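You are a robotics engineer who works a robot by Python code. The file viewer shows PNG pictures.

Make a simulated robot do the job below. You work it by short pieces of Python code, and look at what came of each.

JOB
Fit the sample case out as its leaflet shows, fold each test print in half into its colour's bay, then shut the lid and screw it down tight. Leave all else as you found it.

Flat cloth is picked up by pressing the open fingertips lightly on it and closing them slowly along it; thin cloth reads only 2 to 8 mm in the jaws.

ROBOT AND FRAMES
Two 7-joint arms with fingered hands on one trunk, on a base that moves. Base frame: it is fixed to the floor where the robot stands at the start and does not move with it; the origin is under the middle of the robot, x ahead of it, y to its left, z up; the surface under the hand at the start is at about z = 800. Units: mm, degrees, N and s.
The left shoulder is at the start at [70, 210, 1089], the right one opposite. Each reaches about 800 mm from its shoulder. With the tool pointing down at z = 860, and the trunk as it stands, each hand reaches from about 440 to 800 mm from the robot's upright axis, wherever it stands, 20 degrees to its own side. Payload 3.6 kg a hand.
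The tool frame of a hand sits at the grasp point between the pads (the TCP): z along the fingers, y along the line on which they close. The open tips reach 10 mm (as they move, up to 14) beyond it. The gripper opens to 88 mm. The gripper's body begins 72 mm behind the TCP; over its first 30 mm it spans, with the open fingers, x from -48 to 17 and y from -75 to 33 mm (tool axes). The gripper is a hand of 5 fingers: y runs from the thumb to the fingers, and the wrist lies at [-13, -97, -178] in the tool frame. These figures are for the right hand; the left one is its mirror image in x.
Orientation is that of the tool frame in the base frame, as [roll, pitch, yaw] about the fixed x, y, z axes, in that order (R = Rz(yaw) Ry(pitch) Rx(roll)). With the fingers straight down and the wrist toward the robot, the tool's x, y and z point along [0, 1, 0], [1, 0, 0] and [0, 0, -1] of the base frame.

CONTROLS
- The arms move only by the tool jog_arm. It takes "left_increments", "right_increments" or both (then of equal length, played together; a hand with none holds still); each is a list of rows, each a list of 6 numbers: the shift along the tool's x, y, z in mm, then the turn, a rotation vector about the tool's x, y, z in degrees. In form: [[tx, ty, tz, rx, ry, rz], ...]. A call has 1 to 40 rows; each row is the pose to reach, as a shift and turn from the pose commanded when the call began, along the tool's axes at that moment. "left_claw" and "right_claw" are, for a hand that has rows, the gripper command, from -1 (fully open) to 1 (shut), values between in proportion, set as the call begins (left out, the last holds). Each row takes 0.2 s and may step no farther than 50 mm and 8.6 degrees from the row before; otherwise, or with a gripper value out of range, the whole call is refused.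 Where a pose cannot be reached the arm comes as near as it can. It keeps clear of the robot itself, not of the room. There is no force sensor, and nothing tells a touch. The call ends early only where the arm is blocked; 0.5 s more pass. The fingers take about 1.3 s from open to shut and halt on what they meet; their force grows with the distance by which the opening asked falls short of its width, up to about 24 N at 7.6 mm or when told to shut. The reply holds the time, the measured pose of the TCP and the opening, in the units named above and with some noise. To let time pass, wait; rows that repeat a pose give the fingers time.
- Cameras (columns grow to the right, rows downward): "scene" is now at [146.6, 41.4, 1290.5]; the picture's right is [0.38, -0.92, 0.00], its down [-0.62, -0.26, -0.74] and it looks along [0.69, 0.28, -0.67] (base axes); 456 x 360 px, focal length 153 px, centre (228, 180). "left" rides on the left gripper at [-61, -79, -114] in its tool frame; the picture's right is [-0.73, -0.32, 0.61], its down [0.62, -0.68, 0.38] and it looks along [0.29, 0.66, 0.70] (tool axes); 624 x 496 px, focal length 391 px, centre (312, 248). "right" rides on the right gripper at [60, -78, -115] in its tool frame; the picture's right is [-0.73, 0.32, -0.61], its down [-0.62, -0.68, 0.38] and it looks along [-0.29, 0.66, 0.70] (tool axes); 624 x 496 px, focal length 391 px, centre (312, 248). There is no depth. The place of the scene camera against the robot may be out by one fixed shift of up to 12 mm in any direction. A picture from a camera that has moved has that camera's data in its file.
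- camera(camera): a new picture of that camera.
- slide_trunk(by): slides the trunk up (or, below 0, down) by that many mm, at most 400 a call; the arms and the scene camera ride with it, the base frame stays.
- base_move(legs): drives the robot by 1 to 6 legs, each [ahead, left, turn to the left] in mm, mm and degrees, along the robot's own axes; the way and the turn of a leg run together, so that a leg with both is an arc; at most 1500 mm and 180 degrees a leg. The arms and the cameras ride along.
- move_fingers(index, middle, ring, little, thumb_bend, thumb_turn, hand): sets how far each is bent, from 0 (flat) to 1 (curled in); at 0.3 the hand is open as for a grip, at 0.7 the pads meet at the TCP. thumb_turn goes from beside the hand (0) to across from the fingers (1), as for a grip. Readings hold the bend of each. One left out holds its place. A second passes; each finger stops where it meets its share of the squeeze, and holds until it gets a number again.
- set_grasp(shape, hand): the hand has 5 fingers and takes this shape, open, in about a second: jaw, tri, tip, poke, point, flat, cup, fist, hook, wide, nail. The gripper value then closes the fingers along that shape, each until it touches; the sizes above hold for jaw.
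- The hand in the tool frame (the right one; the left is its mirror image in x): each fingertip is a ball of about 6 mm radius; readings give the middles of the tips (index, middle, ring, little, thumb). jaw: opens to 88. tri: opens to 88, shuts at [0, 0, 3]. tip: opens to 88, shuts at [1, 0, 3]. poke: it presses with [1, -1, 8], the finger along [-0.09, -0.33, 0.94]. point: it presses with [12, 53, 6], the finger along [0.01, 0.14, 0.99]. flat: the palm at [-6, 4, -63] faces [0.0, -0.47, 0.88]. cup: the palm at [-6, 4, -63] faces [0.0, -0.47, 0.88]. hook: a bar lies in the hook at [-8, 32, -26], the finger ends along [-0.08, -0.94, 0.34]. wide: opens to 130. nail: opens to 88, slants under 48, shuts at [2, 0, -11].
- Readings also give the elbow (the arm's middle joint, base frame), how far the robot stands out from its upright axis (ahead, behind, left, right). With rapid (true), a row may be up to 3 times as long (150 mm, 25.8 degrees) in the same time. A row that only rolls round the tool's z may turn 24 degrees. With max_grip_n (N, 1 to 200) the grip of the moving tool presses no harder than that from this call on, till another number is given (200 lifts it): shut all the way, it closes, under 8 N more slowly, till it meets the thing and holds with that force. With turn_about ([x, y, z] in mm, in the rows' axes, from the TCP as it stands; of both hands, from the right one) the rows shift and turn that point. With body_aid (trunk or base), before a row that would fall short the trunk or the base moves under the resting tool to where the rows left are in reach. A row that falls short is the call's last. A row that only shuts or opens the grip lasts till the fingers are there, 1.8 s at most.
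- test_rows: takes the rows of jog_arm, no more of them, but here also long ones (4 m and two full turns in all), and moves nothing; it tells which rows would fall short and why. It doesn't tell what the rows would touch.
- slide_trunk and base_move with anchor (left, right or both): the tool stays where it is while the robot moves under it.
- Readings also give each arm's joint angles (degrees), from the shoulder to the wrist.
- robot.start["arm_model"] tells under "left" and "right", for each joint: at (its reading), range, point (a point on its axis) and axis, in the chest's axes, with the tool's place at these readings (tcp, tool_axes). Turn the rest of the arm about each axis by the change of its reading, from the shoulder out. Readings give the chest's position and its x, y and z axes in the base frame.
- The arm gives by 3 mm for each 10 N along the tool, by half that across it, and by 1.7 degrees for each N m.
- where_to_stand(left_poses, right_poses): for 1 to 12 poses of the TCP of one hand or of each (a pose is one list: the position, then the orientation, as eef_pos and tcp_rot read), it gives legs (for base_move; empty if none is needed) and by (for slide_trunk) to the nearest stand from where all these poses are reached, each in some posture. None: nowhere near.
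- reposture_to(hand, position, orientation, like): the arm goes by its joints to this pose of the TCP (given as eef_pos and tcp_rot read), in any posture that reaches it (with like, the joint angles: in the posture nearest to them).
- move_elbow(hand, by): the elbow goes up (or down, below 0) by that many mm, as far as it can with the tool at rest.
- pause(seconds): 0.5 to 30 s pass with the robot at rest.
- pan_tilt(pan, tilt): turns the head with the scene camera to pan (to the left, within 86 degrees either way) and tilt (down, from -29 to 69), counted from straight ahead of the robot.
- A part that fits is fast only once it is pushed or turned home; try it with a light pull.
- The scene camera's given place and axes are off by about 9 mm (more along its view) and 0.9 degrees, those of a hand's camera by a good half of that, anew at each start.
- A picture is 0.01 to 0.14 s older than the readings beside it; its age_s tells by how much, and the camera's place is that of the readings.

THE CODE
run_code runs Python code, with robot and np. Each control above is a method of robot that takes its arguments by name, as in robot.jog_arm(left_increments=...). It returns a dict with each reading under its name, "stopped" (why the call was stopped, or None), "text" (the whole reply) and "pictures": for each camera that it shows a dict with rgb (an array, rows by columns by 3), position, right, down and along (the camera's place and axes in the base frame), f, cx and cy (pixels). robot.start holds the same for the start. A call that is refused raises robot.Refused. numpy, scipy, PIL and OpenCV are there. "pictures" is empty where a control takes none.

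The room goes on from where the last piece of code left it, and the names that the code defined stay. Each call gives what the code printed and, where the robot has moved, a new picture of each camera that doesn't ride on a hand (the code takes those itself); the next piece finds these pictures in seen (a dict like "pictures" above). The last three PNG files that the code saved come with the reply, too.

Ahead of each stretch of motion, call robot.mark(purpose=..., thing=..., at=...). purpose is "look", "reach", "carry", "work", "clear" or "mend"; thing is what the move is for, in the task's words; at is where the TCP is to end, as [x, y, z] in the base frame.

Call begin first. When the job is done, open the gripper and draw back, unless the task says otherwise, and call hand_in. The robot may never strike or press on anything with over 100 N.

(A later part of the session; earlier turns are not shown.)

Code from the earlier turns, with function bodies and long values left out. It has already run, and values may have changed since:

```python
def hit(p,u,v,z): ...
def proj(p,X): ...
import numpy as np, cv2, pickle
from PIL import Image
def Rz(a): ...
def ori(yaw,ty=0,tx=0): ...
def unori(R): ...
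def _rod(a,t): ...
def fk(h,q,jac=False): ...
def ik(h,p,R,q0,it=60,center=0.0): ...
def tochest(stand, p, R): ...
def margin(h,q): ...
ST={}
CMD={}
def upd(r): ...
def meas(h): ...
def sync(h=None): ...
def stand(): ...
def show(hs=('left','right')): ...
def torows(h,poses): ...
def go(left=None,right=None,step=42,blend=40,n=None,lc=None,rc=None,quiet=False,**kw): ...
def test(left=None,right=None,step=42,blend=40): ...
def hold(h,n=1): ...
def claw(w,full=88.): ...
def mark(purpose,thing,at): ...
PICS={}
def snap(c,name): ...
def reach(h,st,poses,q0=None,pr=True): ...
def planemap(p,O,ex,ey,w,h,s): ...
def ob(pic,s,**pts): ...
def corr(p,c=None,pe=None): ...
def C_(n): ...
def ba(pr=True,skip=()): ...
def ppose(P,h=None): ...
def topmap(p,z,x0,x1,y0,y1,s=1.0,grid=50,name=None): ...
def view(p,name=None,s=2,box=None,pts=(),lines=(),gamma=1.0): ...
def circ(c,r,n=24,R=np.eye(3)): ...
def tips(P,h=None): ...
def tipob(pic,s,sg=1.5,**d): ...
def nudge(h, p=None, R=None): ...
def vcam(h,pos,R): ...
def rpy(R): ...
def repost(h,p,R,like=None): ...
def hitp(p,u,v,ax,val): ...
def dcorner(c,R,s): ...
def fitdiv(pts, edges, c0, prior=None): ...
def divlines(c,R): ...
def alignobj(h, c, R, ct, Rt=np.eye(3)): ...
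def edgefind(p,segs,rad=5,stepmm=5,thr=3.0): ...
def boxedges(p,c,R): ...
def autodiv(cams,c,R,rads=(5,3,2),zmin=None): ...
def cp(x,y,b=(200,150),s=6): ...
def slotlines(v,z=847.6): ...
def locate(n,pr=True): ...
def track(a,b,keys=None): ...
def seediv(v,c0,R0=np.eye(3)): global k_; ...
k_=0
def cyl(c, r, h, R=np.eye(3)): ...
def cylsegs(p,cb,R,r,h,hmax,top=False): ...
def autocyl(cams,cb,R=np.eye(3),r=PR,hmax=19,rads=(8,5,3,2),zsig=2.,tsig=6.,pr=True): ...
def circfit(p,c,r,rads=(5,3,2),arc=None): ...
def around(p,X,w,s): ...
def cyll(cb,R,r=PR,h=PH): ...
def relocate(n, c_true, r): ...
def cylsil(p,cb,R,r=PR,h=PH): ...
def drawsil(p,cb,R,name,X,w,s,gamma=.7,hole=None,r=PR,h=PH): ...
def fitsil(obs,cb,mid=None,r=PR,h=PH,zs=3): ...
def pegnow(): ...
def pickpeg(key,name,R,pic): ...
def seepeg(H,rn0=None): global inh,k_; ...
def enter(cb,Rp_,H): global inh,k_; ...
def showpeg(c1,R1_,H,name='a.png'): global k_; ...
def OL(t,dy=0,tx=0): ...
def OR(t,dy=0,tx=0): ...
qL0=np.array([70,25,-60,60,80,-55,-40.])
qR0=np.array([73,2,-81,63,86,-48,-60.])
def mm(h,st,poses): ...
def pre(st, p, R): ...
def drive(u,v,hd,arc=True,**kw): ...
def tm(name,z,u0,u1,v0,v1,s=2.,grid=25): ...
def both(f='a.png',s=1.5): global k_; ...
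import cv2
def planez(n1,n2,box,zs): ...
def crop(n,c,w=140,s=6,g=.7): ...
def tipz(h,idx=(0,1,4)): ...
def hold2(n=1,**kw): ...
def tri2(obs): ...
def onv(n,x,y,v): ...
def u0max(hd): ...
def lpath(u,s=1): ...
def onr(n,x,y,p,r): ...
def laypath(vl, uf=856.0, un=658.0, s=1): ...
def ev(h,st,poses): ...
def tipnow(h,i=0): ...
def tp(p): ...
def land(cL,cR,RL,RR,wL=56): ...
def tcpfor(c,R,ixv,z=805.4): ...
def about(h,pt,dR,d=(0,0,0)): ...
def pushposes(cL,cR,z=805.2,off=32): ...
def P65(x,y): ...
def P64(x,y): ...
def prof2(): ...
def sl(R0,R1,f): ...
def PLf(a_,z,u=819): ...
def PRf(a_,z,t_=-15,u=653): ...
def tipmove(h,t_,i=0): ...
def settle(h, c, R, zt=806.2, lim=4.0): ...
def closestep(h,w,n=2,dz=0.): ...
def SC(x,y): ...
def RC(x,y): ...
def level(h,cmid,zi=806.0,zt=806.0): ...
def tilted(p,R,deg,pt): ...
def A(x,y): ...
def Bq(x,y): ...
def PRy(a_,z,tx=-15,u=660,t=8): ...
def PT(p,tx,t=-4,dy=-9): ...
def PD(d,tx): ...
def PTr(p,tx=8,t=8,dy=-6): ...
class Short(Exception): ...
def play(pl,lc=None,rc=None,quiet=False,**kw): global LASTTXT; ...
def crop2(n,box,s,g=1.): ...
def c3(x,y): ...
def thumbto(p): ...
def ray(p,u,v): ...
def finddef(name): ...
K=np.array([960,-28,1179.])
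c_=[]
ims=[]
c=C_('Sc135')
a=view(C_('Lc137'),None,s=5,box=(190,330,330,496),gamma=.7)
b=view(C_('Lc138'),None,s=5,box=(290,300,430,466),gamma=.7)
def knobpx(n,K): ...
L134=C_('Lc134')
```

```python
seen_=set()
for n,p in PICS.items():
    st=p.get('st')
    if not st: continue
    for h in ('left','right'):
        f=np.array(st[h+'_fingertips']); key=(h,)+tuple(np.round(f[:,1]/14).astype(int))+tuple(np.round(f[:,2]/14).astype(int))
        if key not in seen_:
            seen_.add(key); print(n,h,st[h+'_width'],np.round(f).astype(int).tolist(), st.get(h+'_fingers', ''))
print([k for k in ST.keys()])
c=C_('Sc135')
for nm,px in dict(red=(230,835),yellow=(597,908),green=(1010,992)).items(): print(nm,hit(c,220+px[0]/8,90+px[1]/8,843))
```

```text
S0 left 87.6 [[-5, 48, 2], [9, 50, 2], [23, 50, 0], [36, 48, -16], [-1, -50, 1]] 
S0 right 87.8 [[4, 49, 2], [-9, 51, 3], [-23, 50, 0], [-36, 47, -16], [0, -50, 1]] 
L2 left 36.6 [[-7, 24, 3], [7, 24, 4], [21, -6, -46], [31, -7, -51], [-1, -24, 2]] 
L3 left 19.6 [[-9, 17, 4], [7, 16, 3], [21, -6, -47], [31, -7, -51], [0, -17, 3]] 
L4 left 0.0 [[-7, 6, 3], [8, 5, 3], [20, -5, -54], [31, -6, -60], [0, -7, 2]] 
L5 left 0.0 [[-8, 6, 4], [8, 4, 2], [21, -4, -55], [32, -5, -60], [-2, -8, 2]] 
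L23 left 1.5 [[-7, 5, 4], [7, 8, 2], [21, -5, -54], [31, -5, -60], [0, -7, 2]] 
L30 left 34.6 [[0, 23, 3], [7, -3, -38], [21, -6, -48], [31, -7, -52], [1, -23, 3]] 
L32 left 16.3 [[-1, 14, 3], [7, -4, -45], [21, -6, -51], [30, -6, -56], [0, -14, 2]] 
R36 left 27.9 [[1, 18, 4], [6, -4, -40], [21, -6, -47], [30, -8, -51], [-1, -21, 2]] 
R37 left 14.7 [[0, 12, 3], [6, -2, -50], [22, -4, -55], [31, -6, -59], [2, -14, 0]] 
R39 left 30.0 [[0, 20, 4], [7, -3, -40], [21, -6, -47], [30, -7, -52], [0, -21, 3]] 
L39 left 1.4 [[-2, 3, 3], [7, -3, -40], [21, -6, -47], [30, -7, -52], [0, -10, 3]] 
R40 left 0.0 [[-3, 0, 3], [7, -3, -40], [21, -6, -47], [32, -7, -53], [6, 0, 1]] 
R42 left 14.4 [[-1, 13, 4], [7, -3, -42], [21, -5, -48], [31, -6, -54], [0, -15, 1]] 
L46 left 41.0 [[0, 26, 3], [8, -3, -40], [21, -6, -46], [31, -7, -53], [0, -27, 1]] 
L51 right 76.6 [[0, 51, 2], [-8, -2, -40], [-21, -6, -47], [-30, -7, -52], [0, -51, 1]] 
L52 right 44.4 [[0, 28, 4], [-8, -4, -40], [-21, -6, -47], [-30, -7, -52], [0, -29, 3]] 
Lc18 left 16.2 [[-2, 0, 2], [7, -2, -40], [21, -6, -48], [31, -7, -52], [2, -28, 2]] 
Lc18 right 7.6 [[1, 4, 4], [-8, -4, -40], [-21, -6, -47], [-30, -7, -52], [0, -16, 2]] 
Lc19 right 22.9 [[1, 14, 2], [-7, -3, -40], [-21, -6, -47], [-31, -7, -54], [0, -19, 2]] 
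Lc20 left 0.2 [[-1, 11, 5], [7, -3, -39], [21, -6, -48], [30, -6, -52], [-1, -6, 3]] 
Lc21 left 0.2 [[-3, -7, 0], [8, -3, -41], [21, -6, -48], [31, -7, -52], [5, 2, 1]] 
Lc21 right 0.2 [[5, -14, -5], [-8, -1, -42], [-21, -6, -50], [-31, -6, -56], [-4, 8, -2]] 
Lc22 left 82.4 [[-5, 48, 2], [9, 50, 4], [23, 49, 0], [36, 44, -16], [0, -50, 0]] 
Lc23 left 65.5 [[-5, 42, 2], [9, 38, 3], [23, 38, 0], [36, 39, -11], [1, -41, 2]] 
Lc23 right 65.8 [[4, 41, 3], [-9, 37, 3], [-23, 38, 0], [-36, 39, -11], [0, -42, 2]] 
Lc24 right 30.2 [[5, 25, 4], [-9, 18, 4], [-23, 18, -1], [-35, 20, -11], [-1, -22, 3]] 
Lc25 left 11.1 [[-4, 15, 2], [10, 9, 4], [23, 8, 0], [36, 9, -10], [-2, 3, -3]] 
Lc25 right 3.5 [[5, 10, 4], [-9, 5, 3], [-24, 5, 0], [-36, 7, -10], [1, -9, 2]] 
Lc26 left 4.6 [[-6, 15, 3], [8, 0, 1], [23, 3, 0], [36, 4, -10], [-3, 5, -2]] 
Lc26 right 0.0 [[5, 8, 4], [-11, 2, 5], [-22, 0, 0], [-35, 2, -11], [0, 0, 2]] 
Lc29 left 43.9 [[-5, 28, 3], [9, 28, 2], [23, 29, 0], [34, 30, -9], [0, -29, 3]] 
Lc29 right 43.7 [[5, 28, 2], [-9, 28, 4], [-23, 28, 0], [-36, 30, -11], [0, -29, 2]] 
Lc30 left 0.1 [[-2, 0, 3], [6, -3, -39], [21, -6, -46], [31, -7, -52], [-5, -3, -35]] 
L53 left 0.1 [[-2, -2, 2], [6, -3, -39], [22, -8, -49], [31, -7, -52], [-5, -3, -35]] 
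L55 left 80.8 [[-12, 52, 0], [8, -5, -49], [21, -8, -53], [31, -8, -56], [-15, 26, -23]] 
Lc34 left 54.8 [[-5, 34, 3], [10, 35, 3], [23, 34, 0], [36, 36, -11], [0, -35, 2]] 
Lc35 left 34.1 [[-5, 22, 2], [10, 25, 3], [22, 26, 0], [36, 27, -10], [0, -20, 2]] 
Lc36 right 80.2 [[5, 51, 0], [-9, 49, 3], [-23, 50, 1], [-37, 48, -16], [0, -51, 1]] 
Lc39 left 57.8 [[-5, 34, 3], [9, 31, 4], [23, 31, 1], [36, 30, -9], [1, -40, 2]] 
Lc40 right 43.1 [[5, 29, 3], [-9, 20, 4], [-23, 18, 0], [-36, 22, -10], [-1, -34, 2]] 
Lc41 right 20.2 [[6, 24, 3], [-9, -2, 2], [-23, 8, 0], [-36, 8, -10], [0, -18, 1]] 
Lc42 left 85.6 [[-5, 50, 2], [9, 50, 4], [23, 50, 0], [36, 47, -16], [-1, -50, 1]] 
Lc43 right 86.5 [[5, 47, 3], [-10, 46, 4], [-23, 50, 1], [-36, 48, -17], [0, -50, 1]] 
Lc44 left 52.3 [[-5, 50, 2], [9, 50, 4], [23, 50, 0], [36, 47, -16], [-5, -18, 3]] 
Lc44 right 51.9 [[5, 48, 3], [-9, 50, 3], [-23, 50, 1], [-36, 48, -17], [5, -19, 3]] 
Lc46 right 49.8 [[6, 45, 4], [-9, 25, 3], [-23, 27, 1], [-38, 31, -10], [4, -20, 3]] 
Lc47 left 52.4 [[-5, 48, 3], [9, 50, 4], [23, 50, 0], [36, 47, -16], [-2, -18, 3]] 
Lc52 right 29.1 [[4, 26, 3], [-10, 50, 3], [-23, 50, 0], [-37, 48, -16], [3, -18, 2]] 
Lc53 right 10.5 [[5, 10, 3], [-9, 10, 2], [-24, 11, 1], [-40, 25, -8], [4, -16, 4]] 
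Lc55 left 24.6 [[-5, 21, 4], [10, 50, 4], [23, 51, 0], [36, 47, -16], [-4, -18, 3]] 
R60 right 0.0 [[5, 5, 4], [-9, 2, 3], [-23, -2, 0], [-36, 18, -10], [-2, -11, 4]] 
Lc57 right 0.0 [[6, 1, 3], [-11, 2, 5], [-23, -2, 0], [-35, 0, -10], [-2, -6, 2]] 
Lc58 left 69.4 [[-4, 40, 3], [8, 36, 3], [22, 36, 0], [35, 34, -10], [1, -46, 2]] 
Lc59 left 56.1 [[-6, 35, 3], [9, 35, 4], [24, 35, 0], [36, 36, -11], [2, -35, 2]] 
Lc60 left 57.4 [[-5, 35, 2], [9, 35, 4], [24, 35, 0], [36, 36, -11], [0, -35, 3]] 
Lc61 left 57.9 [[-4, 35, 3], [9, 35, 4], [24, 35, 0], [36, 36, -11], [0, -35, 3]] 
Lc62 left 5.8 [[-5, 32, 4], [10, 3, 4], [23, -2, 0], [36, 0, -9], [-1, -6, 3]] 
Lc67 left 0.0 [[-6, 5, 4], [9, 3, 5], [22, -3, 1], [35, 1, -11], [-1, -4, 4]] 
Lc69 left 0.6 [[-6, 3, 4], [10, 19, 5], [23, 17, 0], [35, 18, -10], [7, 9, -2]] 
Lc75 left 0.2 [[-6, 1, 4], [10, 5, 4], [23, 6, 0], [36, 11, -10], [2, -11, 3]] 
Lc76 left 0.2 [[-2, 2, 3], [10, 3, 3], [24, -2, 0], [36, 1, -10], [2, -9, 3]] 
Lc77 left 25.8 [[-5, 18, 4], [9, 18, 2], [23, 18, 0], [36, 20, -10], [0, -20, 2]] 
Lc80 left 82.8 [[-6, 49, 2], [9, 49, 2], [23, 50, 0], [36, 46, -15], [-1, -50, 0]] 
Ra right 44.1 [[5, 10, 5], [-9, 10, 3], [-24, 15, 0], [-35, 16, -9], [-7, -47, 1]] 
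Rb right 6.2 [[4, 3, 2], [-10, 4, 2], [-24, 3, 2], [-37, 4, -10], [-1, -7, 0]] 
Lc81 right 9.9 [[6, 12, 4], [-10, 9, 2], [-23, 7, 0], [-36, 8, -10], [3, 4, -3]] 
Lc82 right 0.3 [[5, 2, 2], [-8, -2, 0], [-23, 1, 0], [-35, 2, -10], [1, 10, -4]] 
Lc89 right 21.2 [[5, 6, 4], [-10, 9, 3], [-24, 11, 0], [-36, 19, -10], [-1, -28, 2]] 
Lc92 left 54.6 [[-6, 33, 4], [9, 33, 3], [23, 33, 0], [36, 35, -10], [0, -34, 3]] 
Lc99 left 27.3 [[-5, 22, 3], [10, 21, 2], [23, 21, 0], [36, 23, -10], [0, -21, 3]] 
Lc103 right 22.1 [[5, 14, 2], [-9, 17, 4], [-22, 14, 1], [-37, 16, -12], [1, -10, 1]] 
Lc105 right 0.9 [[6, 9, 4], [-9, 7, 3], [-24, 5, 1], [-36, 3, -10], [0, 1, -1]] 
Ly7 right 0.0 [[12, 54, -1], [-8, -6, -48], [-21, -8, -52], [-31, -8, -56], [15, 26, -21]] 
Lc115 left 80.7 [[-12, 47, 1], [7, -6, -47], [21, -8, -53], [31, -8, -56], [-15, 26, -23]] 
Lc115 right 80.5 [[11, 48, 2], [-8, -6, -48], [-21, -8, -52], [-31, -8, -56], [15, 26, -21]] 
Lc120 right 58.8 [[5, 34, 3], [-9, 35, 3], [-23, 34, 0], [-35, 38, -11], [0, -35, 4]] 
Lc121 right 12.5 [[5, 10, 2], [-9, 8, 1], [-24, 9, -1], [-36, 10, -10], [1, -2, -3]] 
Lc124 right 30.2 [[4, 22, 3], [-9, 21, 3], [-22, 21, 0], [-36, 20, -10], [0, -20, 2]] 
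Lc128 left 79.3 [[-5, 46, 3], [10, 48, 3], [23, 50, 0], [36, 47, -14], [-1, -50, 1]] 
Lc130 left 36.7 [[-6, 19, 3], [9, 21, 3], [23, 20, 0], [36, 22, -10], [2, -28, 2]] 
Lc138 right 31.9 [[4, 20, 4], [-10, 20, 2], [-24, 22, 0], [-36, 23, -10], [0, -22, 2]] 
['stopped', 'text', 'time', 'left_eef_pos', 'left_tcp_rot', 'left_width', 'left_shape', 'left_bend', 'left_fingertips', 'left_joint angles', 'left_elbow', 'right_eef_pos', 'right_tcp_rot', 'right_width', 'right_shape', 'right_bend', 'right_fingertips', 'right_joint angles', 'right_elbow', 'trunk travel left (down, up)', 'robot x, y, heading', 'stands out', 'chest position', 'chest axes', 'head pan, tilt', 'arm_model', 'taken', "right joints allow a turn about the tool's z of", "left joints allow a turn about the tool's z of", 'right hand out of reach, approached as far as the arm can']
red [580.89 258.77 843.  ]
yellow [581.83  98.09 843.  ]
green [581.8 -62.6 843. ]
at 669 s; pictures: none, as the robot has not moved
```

```python
print(robot.start['arm_model']['right']['joints'] if 'joints' in robot.start['arm_model']['right'] else robot.start['arm_model']['right'])
print(ST['stands out'], ST["right joints allow a turn about the tool's z of"], ST["left joints allow a turn about the tool's z of"])
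c=C_('Sc133'); print('legs',hit(c,668/3,800/3,0),hit(c,637/3,770/3,0),'base',hit(c,650/3,908/3,250),hit(c,650/3,908/3,150))
HG=np.array([918,-28,850.]); RK=332.7
def kn(phi,r=RK): return HG+r*np.array([np.cos(np.radians(phi)),0,np.sin(np.radians(phi))])
def HS(h,th,psi=0):
    s,c_=np.sin(np.radians(th)),np.cos(np.radians(th)); z=np.array([c_,0,-s]); y=np.array([0,1. if h=='left' else -1.,0])
    return Rz(psi)@np.c_[np.cross(y,z),y,z]
for st in [(66,220,16,1090),(66,300,16,1090),(66,220,16,1200)]:
    print(st)
    reach('right',st,[(kn(p),HS('right',t,ps)) for p,t,ps in [(82,10,5),(95,25,3),(115,40,0),(145,48,0),(179,50,0)]],qR0)
```

```text
{'at': [118.7, 6.69, -104.0, 104.15, -101.89, 77.66, -80.22], 'range': [[-66.0, 170.0], [-23.0, 147.0], [-147.0, 147.0], [2.0, 144.0], [-164.0, 164.0], [-81.0, 81.0], [-172.0, 172.0]], 'point': [[68.1, -144.2, 0.0], [68.1, -212.2, -0.1], [148.2, -223.0, 43.9], [341.4, -220.1, 142.1], [367.1, -126.8, 129.5], [366.4, 64.0, 76.4], [399.6, 64.1, 32.6]], 'axis': [[0.0, -1.0, -0.0017], [0.4818, 0.0015, -0.8763], [0.8703, -0.1173, 0.4783], [-0.4428, 0.2387, 0.8643], [-0.0037, 0.9634, -0.268], [-0.7862, -0.1684, -0.5946], [0.6029, 0.0021, -0.7978]], 'slides': [False, False, False, False, False, False, False], 'tcp': [463.5, 77.1, -101.2], 'tool_axes': [[-0.0001, 1.0, 0.0026], [1.0, 0.0001, 0.0014], [0.0014, 0.0026, -1.0]]}
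[798.0, 267.0, 368.0, 288.0] [150.0, -20.0] [10.0, -10.0]
legs [342.34 553.04   0.  ] [387.25 653.2    0.  ] base [105.75 500.89 250.  ] [114.66 510.61 150.  ]
(66, 220, 16, 1090)
   [ 964.  -28. 1179.] [-85.  80.   0.] q [115, 27, -146, 43, 41, -46, -171] e 15.4 8.0 m 1 elb [ 478.  -15. 1188.]
   [ 889.  -28. 1181.] [-87.  65.   0.] q [130, 36, -146, 73, 43, -65, -171] e 22.3 16.4 m 1 elb [ 441.  -66. 1238.]
   [ 777.  -28. 1152.] [-90.  50.   0.] q [142, 43, -146, 98, 56, -80, -171] e 32.5 21.4 m 1 elb [ 402. -108. 1262.]
   [ 645.  -28. 1041.] [-90.  42.   0.] q [143, 55, -146, 119, 63, -80, -171] e 67.1 20.2 m 1 elb [ 385. -160. 1229.]
   [585. -28. 856.] [-90.  40.   0.] q [118, 69, -146, 127, 39, -80, -171] e 38.2 14.3 m 1 elb [ 383. -203. 1127.]
(66, 300, 16, 1090)
   [ 964.  -28. 1179.] [-85.  80.   0.] q [115, 34, -146, 40, 37, -39, -171] e 15.5 8.5 m 1 elb [ 472.   29. 1178.]
   [ 889.  -28. 1181.] [-87.  65.   0.] q [130, 44, -146, 71, 35, -59, -171] e 23.1 19.1 m 1 elb [ 431.  -28. 1218.]
   [ 777.  -28. 1152.] [-90.  50.   0.] q [141, 52, -146, 96, 45, -80, -171] e 42.3 26.5 m 1 elb [ 394.  -69. 1230.]
   [ 645.  -28. 1041.] [-90.  42.   0.] q [138, 70, -146, 117, 43, -80, -171] e 91.8 26.0 m 1 elb [ 363. -129. 1165.]
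   [585. -28. 856.] [-90.  40.   0.] q [112, 86, -146, 127, 17, -80, -171] e 45.2 13.8 m 1 elb [ 318. -165. 1082.]
(66, 220, 16, 1200)
   [ 964.  -28. 1179.] [-85.  80.   0.] q [105, 25, -146, 37, 44, -46, -171] e 3.0 1.2 m 1 elb [ 492.    1. 1248.]
   [ 889.  -28. 1181.] [-87.  65.   0.] q [121, 36, -146, 73, 43, -64, -171] e 10.6 7.9 m 1 elb [ 459.  -64. 1313.]
   [ 777.  -28. 1152.] [-90.  50.   0.] q [132, 45, -146, 99, 51, -80, -171] e 18.7 12.1 m 1 elb [ 427. -110. 1334.]
   [ 645.  -28. 1041.] [-90.  42.   0.] q [128, 60, -146, 119, 50, -80, -171] e 40.7 13.0 m 1 elb [ 403. -171. 1285.]
   [585. -28. 856.] [-90.  40.   0.] q [99, 58, -146, 119, 33, -80, -158] e 16.2 8.4 m 1 elb [ 431. -157. 1204.]
at 669 s; pictures: none, as the robot has not moved
```

```python
print(finddef('ik')); print(finddef('fk')); print(finddef('margin')); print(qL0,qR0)
rng=np.random.default_rng(0)
def lims(h): return np.array(robot.start['arm_model'][h]['range'])
def multi(h,st,poses,n=25):
    out=[]
    for i in range(n):
        L=lims(h); q=L[:,0]+(L[:,1]-L[:,0])*rng.uniform(.15,.85,7)
        qs=[];es=[];els=[]
        for p,R in poses:
            q,e,er,pts=ik(h,*tochest(st,p,R),q,center=.1)
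            qs.append(q.copy()); es.append(e+er*3); els.append((Rz(st[2])@pts[3]+[st[0],st[1],st[3]])[2])
            if es[-1]>8: break
        if len(qs)==len(poses) and max(es)<8: out.append((min(margin(h,x) for x in qs),np.round(qs[0]).astype(int).tolist(),np.round(qs[-1]).astype(int).tolist(),np.round(els).tolist()))
    out.sort(key=lambda x:-x[0]); return out
path=[(82,10,5),(95,25,3),(115,40,0),(145,48,0),(179,50,0)]
for st in [(66,220,16,1090),(66,220,16,1200)]:
    print(st)
    for o in multi('right',st,[(kn(p),HS('right',t,ps)) for p,t,ps in path])[:6]: print('  ',o)
```

```text
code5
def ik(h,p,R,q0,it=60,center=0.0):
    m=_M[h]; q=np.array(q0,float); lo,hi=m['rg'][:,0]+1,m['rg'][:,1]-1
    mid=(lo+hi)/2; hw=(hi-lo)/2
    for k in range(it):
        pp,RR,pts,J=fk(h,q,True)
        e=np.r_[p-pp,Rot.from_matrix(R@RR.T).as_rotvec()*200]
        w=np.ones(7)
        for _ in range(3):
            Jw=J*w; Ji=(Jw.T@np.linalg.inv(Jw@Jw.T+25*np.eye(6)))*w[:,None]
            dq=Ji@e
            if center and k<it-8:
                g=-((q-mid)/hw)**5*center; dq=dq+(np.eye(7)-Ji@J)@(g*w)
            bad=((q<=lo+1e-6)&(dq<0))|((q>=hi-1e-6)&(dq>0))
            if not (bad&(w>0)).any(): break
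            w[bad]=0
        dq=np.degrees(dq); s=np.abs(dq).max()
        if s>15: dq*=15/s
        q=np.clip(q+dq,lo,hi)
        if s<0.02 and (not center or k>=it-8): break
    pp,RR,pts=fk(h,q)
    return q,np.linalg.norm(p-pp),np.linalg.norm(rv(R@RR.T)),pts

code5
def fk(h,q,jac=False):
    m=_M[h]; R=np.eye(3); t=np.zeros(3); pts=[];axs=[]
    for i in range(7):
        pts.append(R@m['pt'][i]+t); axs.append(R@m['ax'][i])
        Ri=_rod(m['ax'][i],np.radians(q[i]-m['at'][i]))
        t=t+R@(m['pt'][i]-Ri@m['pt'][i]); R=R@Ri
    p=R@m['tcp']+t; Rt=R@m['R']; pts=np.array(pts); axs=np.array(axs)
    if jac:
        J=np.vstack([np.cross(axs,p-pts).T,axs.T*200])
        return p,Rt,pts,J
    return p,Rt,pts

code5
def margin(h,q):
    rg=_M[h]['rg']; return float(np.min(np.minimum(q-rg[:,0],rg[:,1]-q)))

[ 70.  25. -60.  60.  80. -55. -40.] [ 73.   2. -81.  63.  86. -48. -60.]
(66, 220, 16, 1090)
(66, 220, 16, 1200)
at 669 s; pictures: none, as the robot has not moved
```

```python
for st in [(66,220,16,1090),(66,130,16,1200)]:
    print(st)
    for p,t,ps in [(82,10,5),(82,10,20),(115,20,10),(115,40,10),(145,30,10),(179,30,10),(179,50,10)]:
        o=multi('right',st,[(kn(p),HS('right',t,ps))],n=14)
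        print((p,t,ps),[(round(x[0]),x[1],x[3]) for x in o[:1]+o[-1:]])
```

```text
(66, 220, 16, 1090)
(82, 10, 5) [(17, [94, 7, 47, 19, -99, -36, 130], [1132.0]), (17, [92, 11, 19, 19, 109, 41, -49], [1126.0])]
(82, 10, 20) [(35, [84, 13, 22, 37, -35, -37, 93], [1084.0]), (19, [105, 37, -103, 37, -145, 37, -31], [1154.0])]
(115, 20, 10) [(10, [64, -13, 33, 103, 135, 70, -116], [980.0]), (1, [135, 60, -128, 103, -143, 80, -13], [1200.0])]
(115, 40, 10) [(9, [-30, 136, 31, 91, 69, -72, 151], [1278.0]), (1, [142, 51, -135, 91, -119, 80, -33], [1243.0])]
(145, 30, 10) [(6, [-15, 137, 3, 135, -135, 75, 19], [1300.0]), (1, [41, -22, 30, 135, 138, 80, -128], [887.0])]
(179, 30, 10) [(6, [-12, 0, 13, 138, 148, 69, -79], [784.0]), (6, [-11, -3, 15, 138, -32, -67, 98], [783.0])]
(179, 50, 10) [(5, [-45, 139, 5, 136, -140, 76, 30], [1234.0]), (1, [10, -21, 26, 136, -39, -80, 61], [808.0])]
(66, 130, 16, 1200)
(82, 10, 5) [(18, [81, 1, 31, 20, -98, -41, 151], [1179.0]), (18, [81, 9, -21, 20, -49, -50, 154], [1178.0])]
(82, 10, 20) [(39, [69, 17, -17, 43, -28, -42, 131], [1122.0]), (1, [106, 25, -140, 43, 36, -39, -171], [1258.0])]
(115, 20, 10) [(12, [41, -11, 13, 104, 132, 69, -89], [992.0]), (1, [130, 38, -146, 104, 39, -80, -162], [1342.0])]
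(115, 40, 10) [(3, [56, -20, 25, 96, -60, -78, 71], [1058.0]), (1, [-49, 142, 41, 96, 59, -78, 171], [1348.0])]
(145, 30, 10) [(5, [13, -15, 5, 130, 131, 76, -92], [917.0]), (5, [13, -15, 5, 130, -49, -76, 88], [917.0])]
(179, 30, 10) [(20, [-15, -3, -4, 118, 123, 60, -51], [897.0]), (16, [-15, 3, -8, 118, -55, -65, 133], [896.0])]
(179, 50, 10) [(8, [-6, -14, 4, 120, 130, 73, -83], [900.0]), (7, [-6, -13, 3, 120, -50, -74, 98], [899.0])]
at 669 s; pictures: none, as the robot has not moved
```

```python
for st in [(66,0,-16,1090),(66,0,-16,1200),(66,-60,-16,1200)]:
    print(st)
    reach('left',st,[(kn(p),OL(t,dy)) for p,t,dy in [(82,78,10),(90,68,7),(100,52,3),(115,35,0),(135,30,0),(155,35,0),(179,42,0)]])
def yawrange(h,st,c,y0,q0,ty=0,tx=0):
    out=[]
    for sgn in (-1,1):
        q=np.array(q0,float); y=y0; last=None
        while abs(y-y0)<260:
            q,e,er,pts=ik(h,*tochest(st,np.array(c,float),Rz(y)@ori(0,ty,tx)),q,center=.1)
            if e>1 or er>.5 or margin(h,q)<5: break
            last=(y,np.round(q).astype(int).tolist()); y+=10*sgn
        out.append(last)
    return out
for cz in (1090,1200,1280):
    print(cz,'L stud',yawrange('left',(66,220,-16,cz),(640,326,866),-60,ST['left_joint angles']))
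    print(cz,'R stud',yawrange('left',(66,-420,-16,cz),(640,-385,866),-60,ST['left_joint angles']))
```

```text
(66, 0, -16, 1090)
   [ 964.  -28. 1179.] [-80.  78.   0.] q [98, 7, -74, 15, 96, -24, -104] e 53.9 4.4 m 13 elb [ 483.  106. 1144.]
   [ 918.  -28. 1183.] [-83.  68.  -0.] q [103, 12, -68, 21, 84, -39, -89] e 0.0 0.0 m 19 elb [ 483.  135. 1169.]
   [ 860.  -28. 1178.] [-87.  52.  -0.] q [104, 20, -68, 37, 85, -56, -73] e 0.0 0.0 m 25 elb [ 486.  180. 1173.]
   [ 777.  -28. 1152.] [-90.  35.   0.] q [108, 31, -80, 57, 100, -66, -57] e 0.0 0.0 m 15 elb [ 478.  235. 1182.]
   [ 683.  -28. 1085.] [-90.  30.  -0.] q [106, 45, -85, 92, 96, -60, -34] e 0.0 0.0 m 21 elb [ 461.  309. 1160.]
   [616. -28. 991.] [-90.  35.   0.] q [96, 54, -87, 118, 71, -53, -14] e 0.0 0.0 m 26 elb [ 446.  349. 1113.]
   [585. -28. 856.] [-90.  42.   0.] q [69, 55, -85, 126, 31, -49, 0] e 0.0 0.0 m 18 elb [ 432.  357. 1022.]
(66, 0, -16, 1200)
   [ 964.  -28. 1179.] [-80.  78.   0.] q [90, 4, -61, 6, 102, -17, -124] e 16.6 0.8 m 4 elb [ 484.   95. 1216.]
   [ 918.  -28. 1183.] [-83.  68.  -0.] q [96, 4, -52, 3, 85, -33, -111] e 16.9 2.8 m 1 elb [ 481.   97. 1250.]
   [ 860.  -28. 1178.] [-87.  52.  -0.] q [100, 5, -44, 3, 75, -56, -100] e 25.6 6.3 m 1 elb [ 478.  105. 1276.]
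   [ 777.  -28. 1152.] [-90.  35.   0.] q [101, 5, -37, 3, 68, -77, -90] e 40.2 11.5 m 1 elb [ 476.  106. 1285.]
   [ 683.  -28. 1085.] [-90.  30.  -0.] q [98, 2, -133, 3, 163, -80, -86] e 100.9 19.3 m 1 elb [ 481.   85. 1223.]
   [616. -28. 991.] [-90.  35.   0.] q [87, 0, -131, 3, 163, -80, -92] e 135.5 32.9 m 1 elb [ 477.   78. 1167.]
   [585. -28. 856.] [-90.  42.   0.] q [64, 10, -100, 3, 163, -80, -134] e 116.3 44.4 m 1 elb [ 461.  130. 1064.]
(66, -60, -16, 1200)
   [ 964.  -28. 1179.] [-80.  78.   0.] q [88, 19, -65, 25, 91, -19, -107] e 0.0 0.0 m 23 elb [ 497.  111. 1201.]
   [ 918.  -28. 1183.] [-83.  68.  -0.] q [88, 32, -69, 50, 75, -31, -76] e 0.0 0.0 m 48 elb [ 492.  178. 1200.]
   [ 860.  -28. 1178.] [-87.  52.  -0.] q [89, 37, -67, 60, 82, -49, -69] e 0.0 0.0 m 32 elb [ 485.  207. 1208.]
   [ 777.  -28. 1152.] [-90.  35.   0.] q [92, 45, -74, 75, 93, -59, -57] e 0.0 0.0 m 22 elb [ 470.  247. 1218.]
   [ 683.  -28. 1085.] [-90.  30.  -0.] q [87, 58, -78, 102, 87, -54, -39] e 0.0 0.0 m 27 elb [ 437.  304. 1197.]
   [616. -28. 991.] [-90.  35.   0.] q [70, 65, -78, 121, 59, -43, -21] e 0.0 0.0 m 23 elb [ 405.  336. 1154.]
   [585. -28. 856.] [-90.  42.   0.] q [42, 61, -75, 119, 17, -33, -5] e 0.0 0.0 m 25 elb [ 377.  332. 1077.]
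1090 L stud [(-110, [84, 56, -89, 79, 123, -74, -77]), (10, [99, 58, -110, 116, 51, -76, 93])]
1090 R stud [(-110, [83, 47, -87, 78, 120, -71, -70]), (10, [105, 43, -118, 111, 56, -75, 103])]
1200 L stud [(-120, [70, 47, -87, 66, 121, -75, -96]), (10, [69, 56, -93, 109, 33, -73, 93])]
1200 R stud [(-120, [70, 39, -85, 64, 118, -72, -89]), (10, [80, 42, -106, 104, 38, -75, 103])]
1280 L stud [(-120, [60, 40, -80, 52, 116, -74, -104]), (20, [53, 48, -84, 98, 23, -75, 100])]
1280 R stud [(-120, [60, 31, -79, 50, 113, -72, -98]), (10, [55, 39, -86, 94, 23, -74, 94])]
at 669 s; pictures: none, as the robot has not moved
```

```python
stK=(58,-80,-16)
tK=(np.array([868,-28,1200.]),OL(66,7))
pL,RL=pre(stK,*tK); pL=pL-[0,0,110]
print(np.round(pL),unori(RL))
s0=stand()
parkR=(np.array([440,s0[1]-215,985.]),OR(0,-50,0))
reach('right',tuple(s0),[(np.array([560,100,965.]),OR(6,-25,0)),parkR])
reach('left',tuple(s0),[(np.array([835,200,970.]),OL(42,7)),(pL,RL)])
r=test(left=[(np.array([835,200,970.]),OL(42,7)),(pL,RL)],right=[(np.array([570,110,965.]),OR(6,-22,0)),parkR])
```

```text
[ 876.  294. 1090.] [-81.5  66.   -0. ]
   [560. 100. 965.] [65. -6. -0.] q [96, 31, -88, 98, 99, -57, -15] e 0.0 0.0 m 24 elb [ 316. -199. 1119.]
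   [440.   6. 985.] [40.  0.  0.] q [103, 60, -89, 129, 92, -60, 18] e 0.0 0.0 m 15 elb [ 187. -289. 1129.]
   [835. 200. 970.] [-83.  42.   0.] q [89, 31, -84, 62, 83, -41, -51] e 0.0 0.0 m 40 elb [ 488.  467. 1089.]
   [ 876.  294. 1090.] [-81.5  66.   -0. ] q [91, 42, -76, 68, 71, -35, -60] e 0.0 0.0 m 46 elb [ 470.  524. 1103.]
every row is in reach
left fingertips at the last pose, as now bent (base frame): [[580.0, 715.0, 1085.0], [584.0, 719.0, 1098.0], [586.0, 721.0, 1111.0], [585.0, 717.0, 1127.0], [548.0, 753.0, 1089.0]]
right fingertips at the last pose, as now bent (base frame): [[361.0, 272.0, 980.0], [374.0, 268.0, 980.0], [388.0, 264.0, 982.0], [401.0, 263.0, 993.0], [354.0, 229.0, 981.0]]
at 669 s; pictures: scene
```

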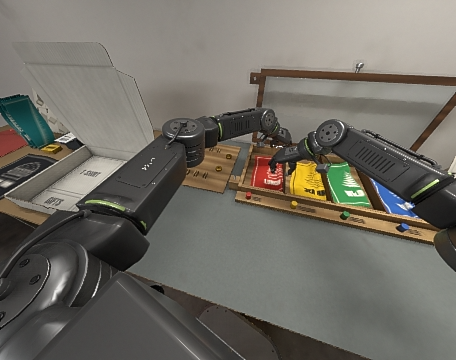

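```python
def sweep_elbow(h,st,p,R,q0):
    q,e,er,pts=ik(h,*tochest(st,p,R),np.array(q0,float),center=.1); out=[]
    for sgn in (1,-1):
        qq=q.copy()
        for k in range(30):
            pp,RR,pts,J=fk(h,qq,True); n=np.linalg.svd(J)[2][-1]; n=n*np.sign(n[2])*sgn
            qq,e,er,pts=ik(h,*tochest(st,p,R),qq+n*8)
            if e>1 or margin(h,qq)<4: break
            el=Rz(st[2])@pts[3]+[st[0],st[1],st[3]]
            if k%3==2: out.append((np.round(qq).astype(int).tolist(),np.round(el-[0,st[1],0]).tolist()))
    return out
for p,R in [((470,s0[1]-190,1000),ori(25,0,-35)),((490,s0[1]-150,1010),ori(35,0,-30))]:
    print(p,unori(R)); reach('right',tuple(s0),[(np.array([570,110,965.]),OR(6,-22,-10)),(np.array(p,float),R)])
    for o in sweep_elbow('right',tuple(s0),np.array(p,float),R,[100,50,-89,120,80,-40,0]): print('    ',o)
```

```text
(470, np.float64(30.573339843040316), 1000) [ 25.   0. -35.]
   [570. 110. 965.] [ 68.  -6. -10.] q [87, 32, -80, 97, 100, -53, -24] e 0.0 0.0 m 28 elb [ 311. -207. 1081.]
   [ 470.   31. 1000.] [ 25.   0. -35.] q [70, 66, -68, 143, 37, -44, 55] e 5.2 1.2 m 1 elb [ 153. -299. 1048.]
(490, np.float64(70.57333984304032), 1010) [ 35.   0. -30.]
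   [570. 110. 965.] [ 68.  -6. -10.] q [87, 32, -80, 97, 100, -53, -24] e 0.0 0.0 m 28 elb [ 311. -207. 1081.]
   [ 490.   71. 1010.] [ 35.   0. -30.] q [81, 57, -74, 136, 52, -43, 44] e 0.0 0.0 m 8 elb [ 203. -284. 1067.]
     ([70, 55, -62, 136, 53, -48, 39], [207.0, -498.0, 1035.0])
     ([57, 49, -47, 136, 55, -57, 31], [214.0, -481.0, 987.0])
     ([46, 39, -34, 136, 54, -67, 22], [223.0, -448.0, 935.0])
     ([99, 58, -94, 136, 47, -35, 55], [198.0, -506.0, 1116.0])
     ([112, 57, -109, 136, 41, -30, 65], [195.0, -501.0, 1153.0])
     ([124, 54, -121, 136, 32, -25, 78], [193.0, -492.0, 1189.0])
     ([132, 50, -131, 136, 21, -22, 93], [192.0, -478.0, 1220.0])
     ([139, 45, -139, 136, 7, -21, 110], [192.0, -463.0, 1247.0])
at 669 s; pictures: none, as the robot has not moved
```

```python
parkR=(np.array([520,s0[1]-290,925.]),ori(0,0,-30))
midR=(np.array([600,80,945.]),ori(55,-6,-10))
reach('right',tuple(s0),[midR,parkR])
for o in sweep_elbow('right',tuple(s0),*parkR,[70,55,-70,120,60,-40,40]): print('    ',o)
r=test(left=[(np.array([835,200,970.]),OL(42,7)),(pL,RL)],right=[midR,parkR])
```

```text
[600.  80. 945.] [ 55.  -6. -10.] q [87, 34, -83, 96, 90, -48, -12] e 0.0 0.0 m 33 elb [ 305. -213. 1078.]
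   [520. -69. 925.] [ -0.   0. -30.] q [63, 66, -73, 135, 16, -57, 71] e 0.0 0.0 m 9 elb [ 148. -296. 1027.]
     ([43, 61, -50, 135, 18, -60, 59], [141.0, -503.0, 977.0])
     ([30, 53, -35, 135, 20, -63, 48], [137.0, -481.0, 932.0])
     ([21, 42, -22, 135, 21, -68, 35], [138.0, -442.0, 881.0])
     ([16, 29, -12, 135, 20, -73, 20], [145.0, -385.0, 835.0])
     ([72, 67, -83, 135, 15, -56, 76], [151.0, -519.0, 1046.0])
     ([87, 66, -100, 135, 13, -54, 83], [157.0, -521.0, 1076.0])
     ([102, 64, -117, 135, 10, -53, 92], [165.0, -518.0, 1109.0])
     ([116, 60, -132, 135, 7, -52, 102], [176.0, -510.0, 1146.0])
every row is in reach
left fingertips at the last pose, as now bent (base frame): [[580.0, 715.0, 1085.0], [584.0, 719.0, 1098.0], [586.0, 721.0, 1111.0], [585.0, 717.0, 1127.0], [548.0, 753.0, 1089.0]]
right fingertips at the last pose, as now bent (base frame): [[482.0, 248.0, 931.0], [490.0, 236.0, 931.0], [497.0, 224.0, 933.0], [501.0, 211.0, 944.0], [453.0, 223.0, 911.0]]
at 669 s; pictures: scene
```

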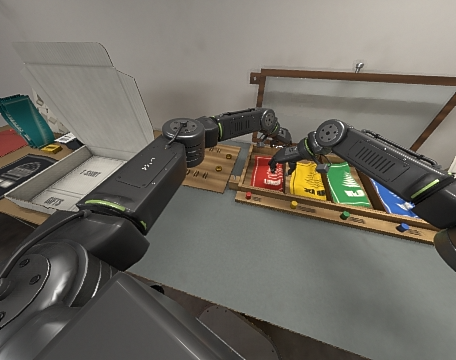

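```python
sync()
mark('reach','lid knob',tK[0])
go(left=[(np.array([835,200,970.]),OL(42,7)),(pL,RL)],right=[midR,parkR])
old={k:meas(k) for k in CMD}
upd(robot.slide_trunk(by=110))
for k in CMD: CMD[k]=(CMD[k][0]+meas(k)[0]-old[k][0],CMD[k][1])
snap('scene','Sk0')
drive(*stK)
show(); both('a.png'); view(C_('Sk0'),'b.png',s=7,box=(220,150,456,290),gamma=.9); view(C_('Sc%d'%k_),'c.png',s=7,box=(140,130,400,280),gamma=.9)
```

```text
left [ 875.4  293.8 1092.5] [-81.4  65.8  -0. ] w 37.0 dcmd [-0.8  0.   2.5] [-0.   0.2  0.1] q [108, 43, -105, 68, 83, -23, -54] elb [ 458.  529. 1159.]
right [518.7 -70.4 923.1] [ -0.    0.5 -30. ] w 31.9 dcmd [-1.3 -1.  -1.9] [ 0.5 -0.  -0. ] q [75, 67, -87, 135, 14, -55, 78] elb [ 148. -295. 1054.]
t 672.1 stand [  65.6  220.4  -14.5 1090.9] stopped None
stand [  61.3   -85.98  -16.3  1200.5 ]
left [ 870.7  -32.2 1202.5] [-83.1  65.8   0.2] w 37.0 dcmd [-0.8  0.   2.5] [-0.   0.2  0.1] q [109, 43, -106, 69, 83, -22, -53] elb [ 461.  214. 1270.]
right [ 508.1 -386.2 1033.9] [ -1.6   0.3 -30. ] w 31.9 dcmd [-1.3 -0.9 -1.9] [ 0.4 -0.  -0.1] q [75, 67, -87, 135, 14, -55, 78] elb [ 130. -605. 1163.]
t 676.7 stand [  61.3  -86.   -16.3 1200.5] stopped None
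pics 139
at 677 s; pictures: scene, a.png, b.png, c.png
```

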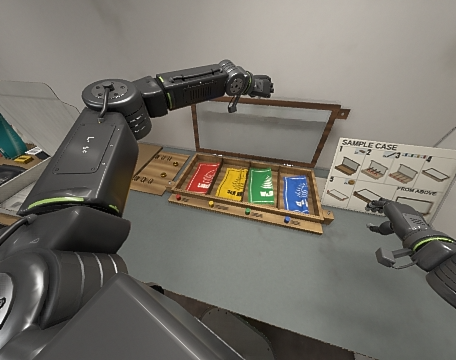

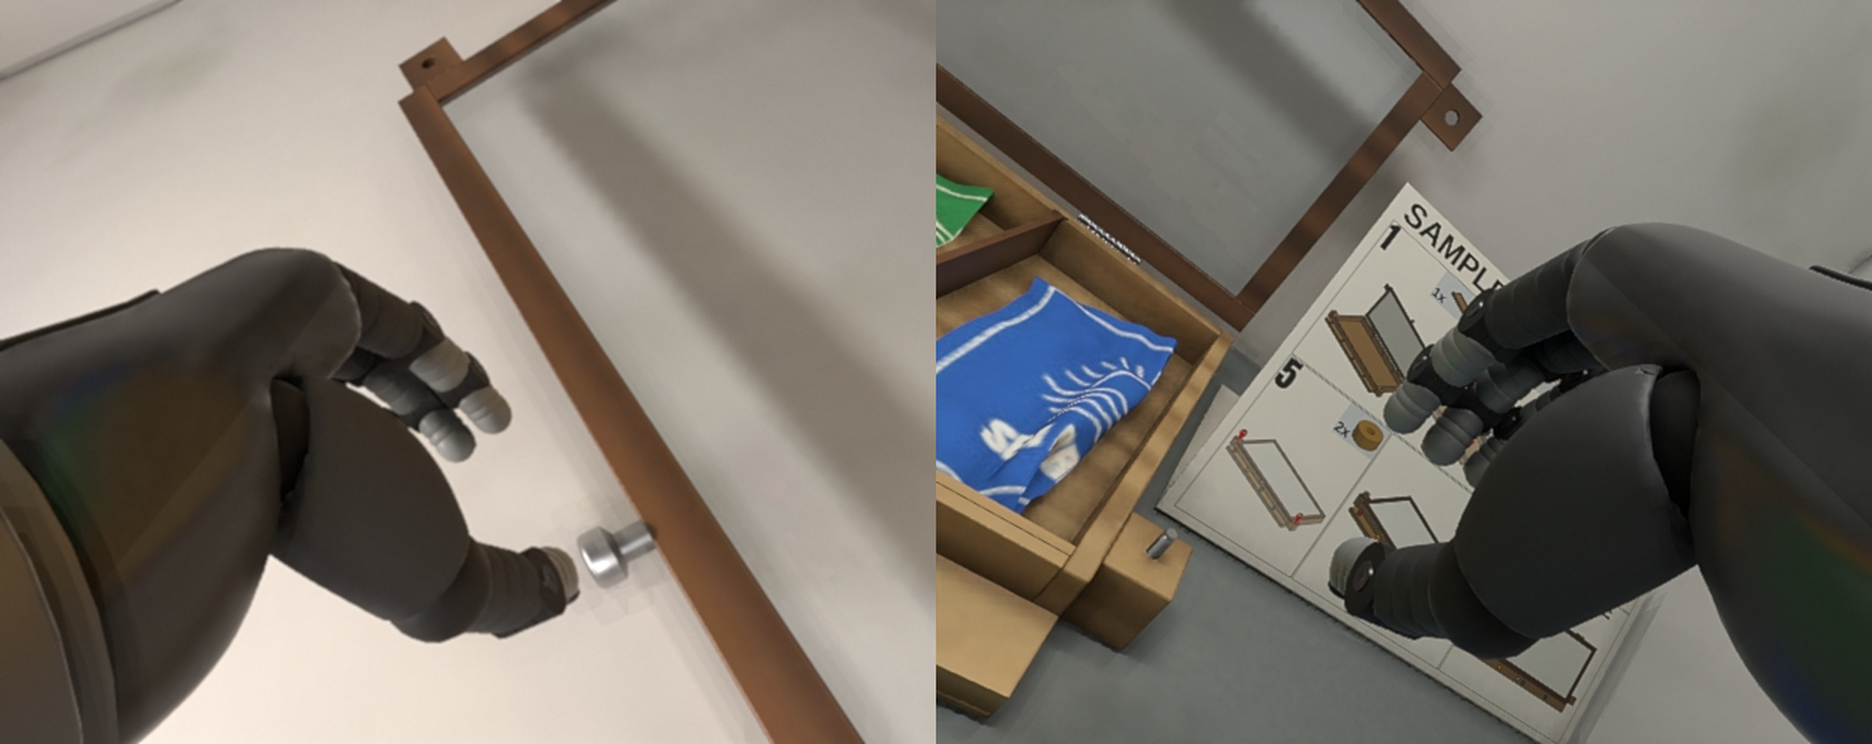

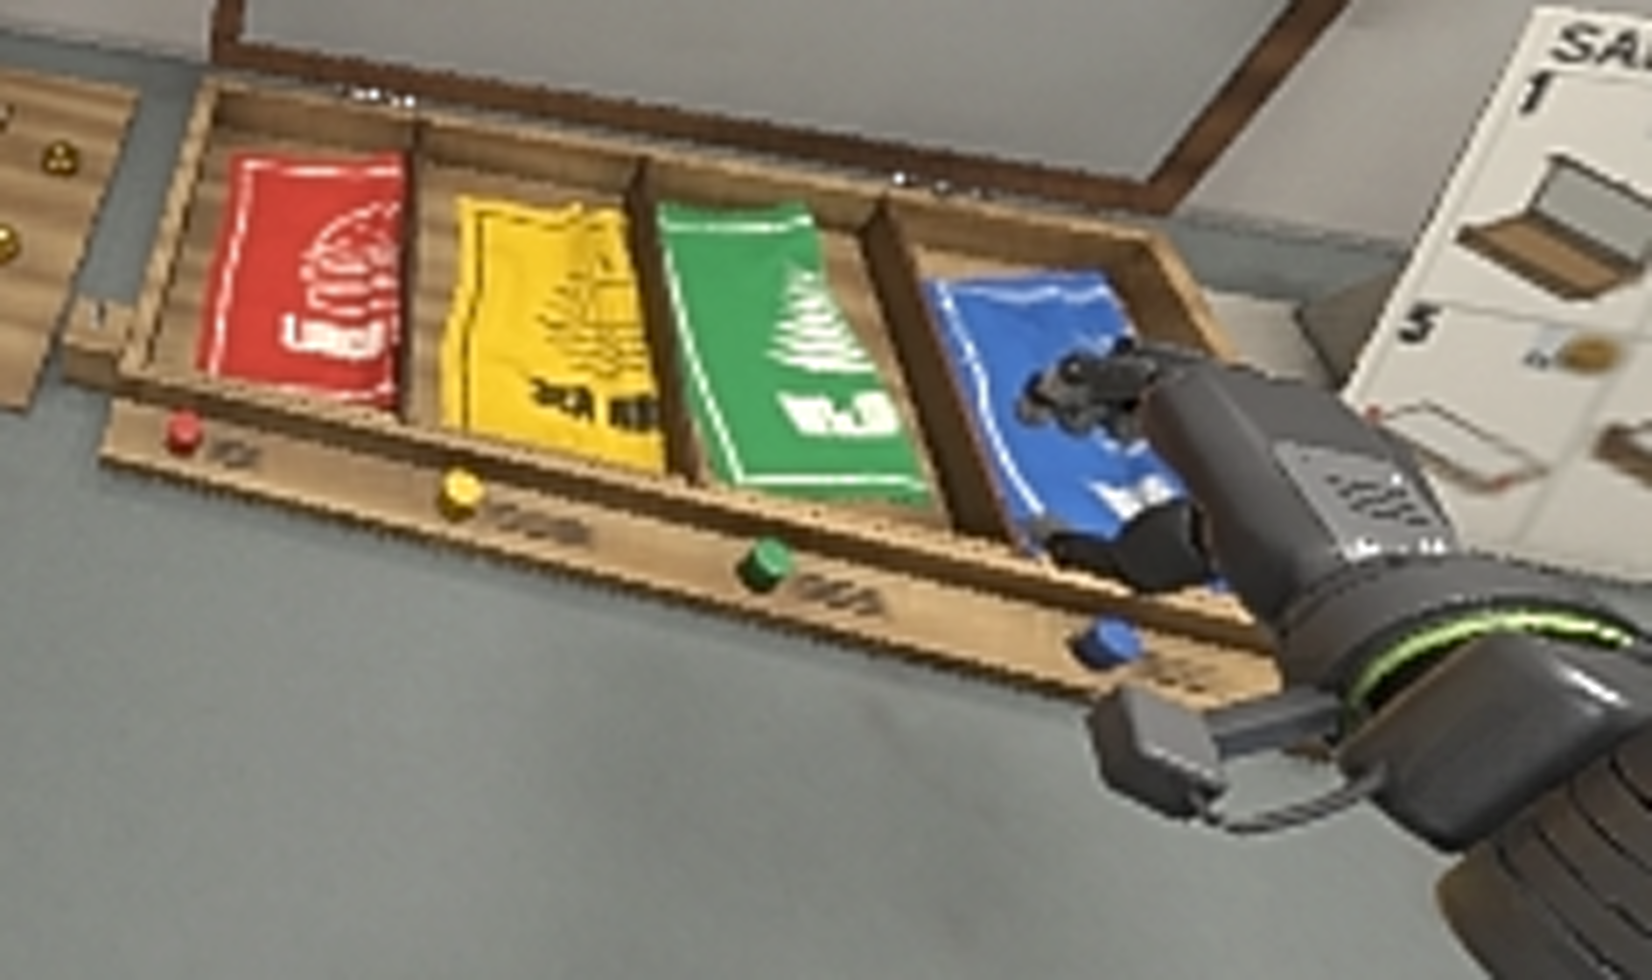

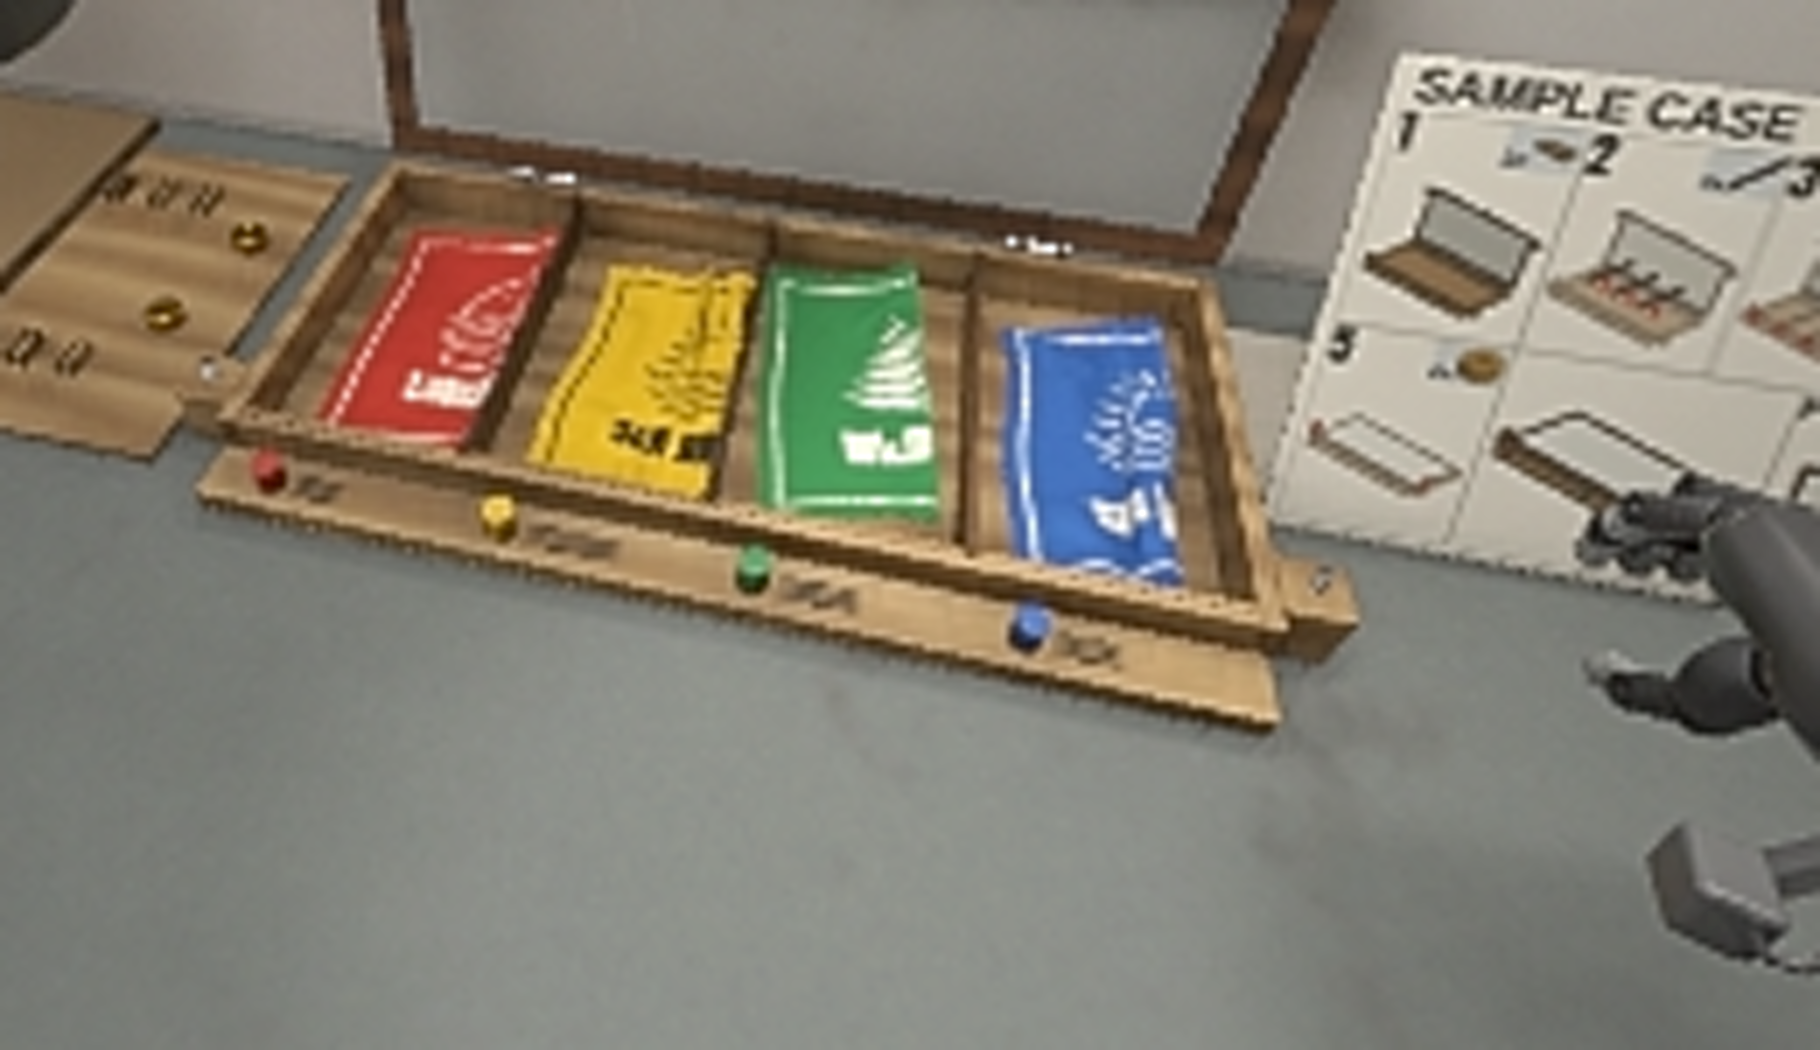

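```python
Image.fromarray(tm('Sc139',812,590,920,-380,320,s=2.6,grid=50)).save('a.png')
a=tm('Rc139',812,610,910,-370,-170,s=3.3,grid=25); b=view(C_('Rc139'),None,s=5,box=(0,160,200,358),gamma=.8)
Image.fromarray(np.hstack([a[:990],b[:990]])).save('b.png')
```

```text
at 677 s; pictures: a.png, b.png
```

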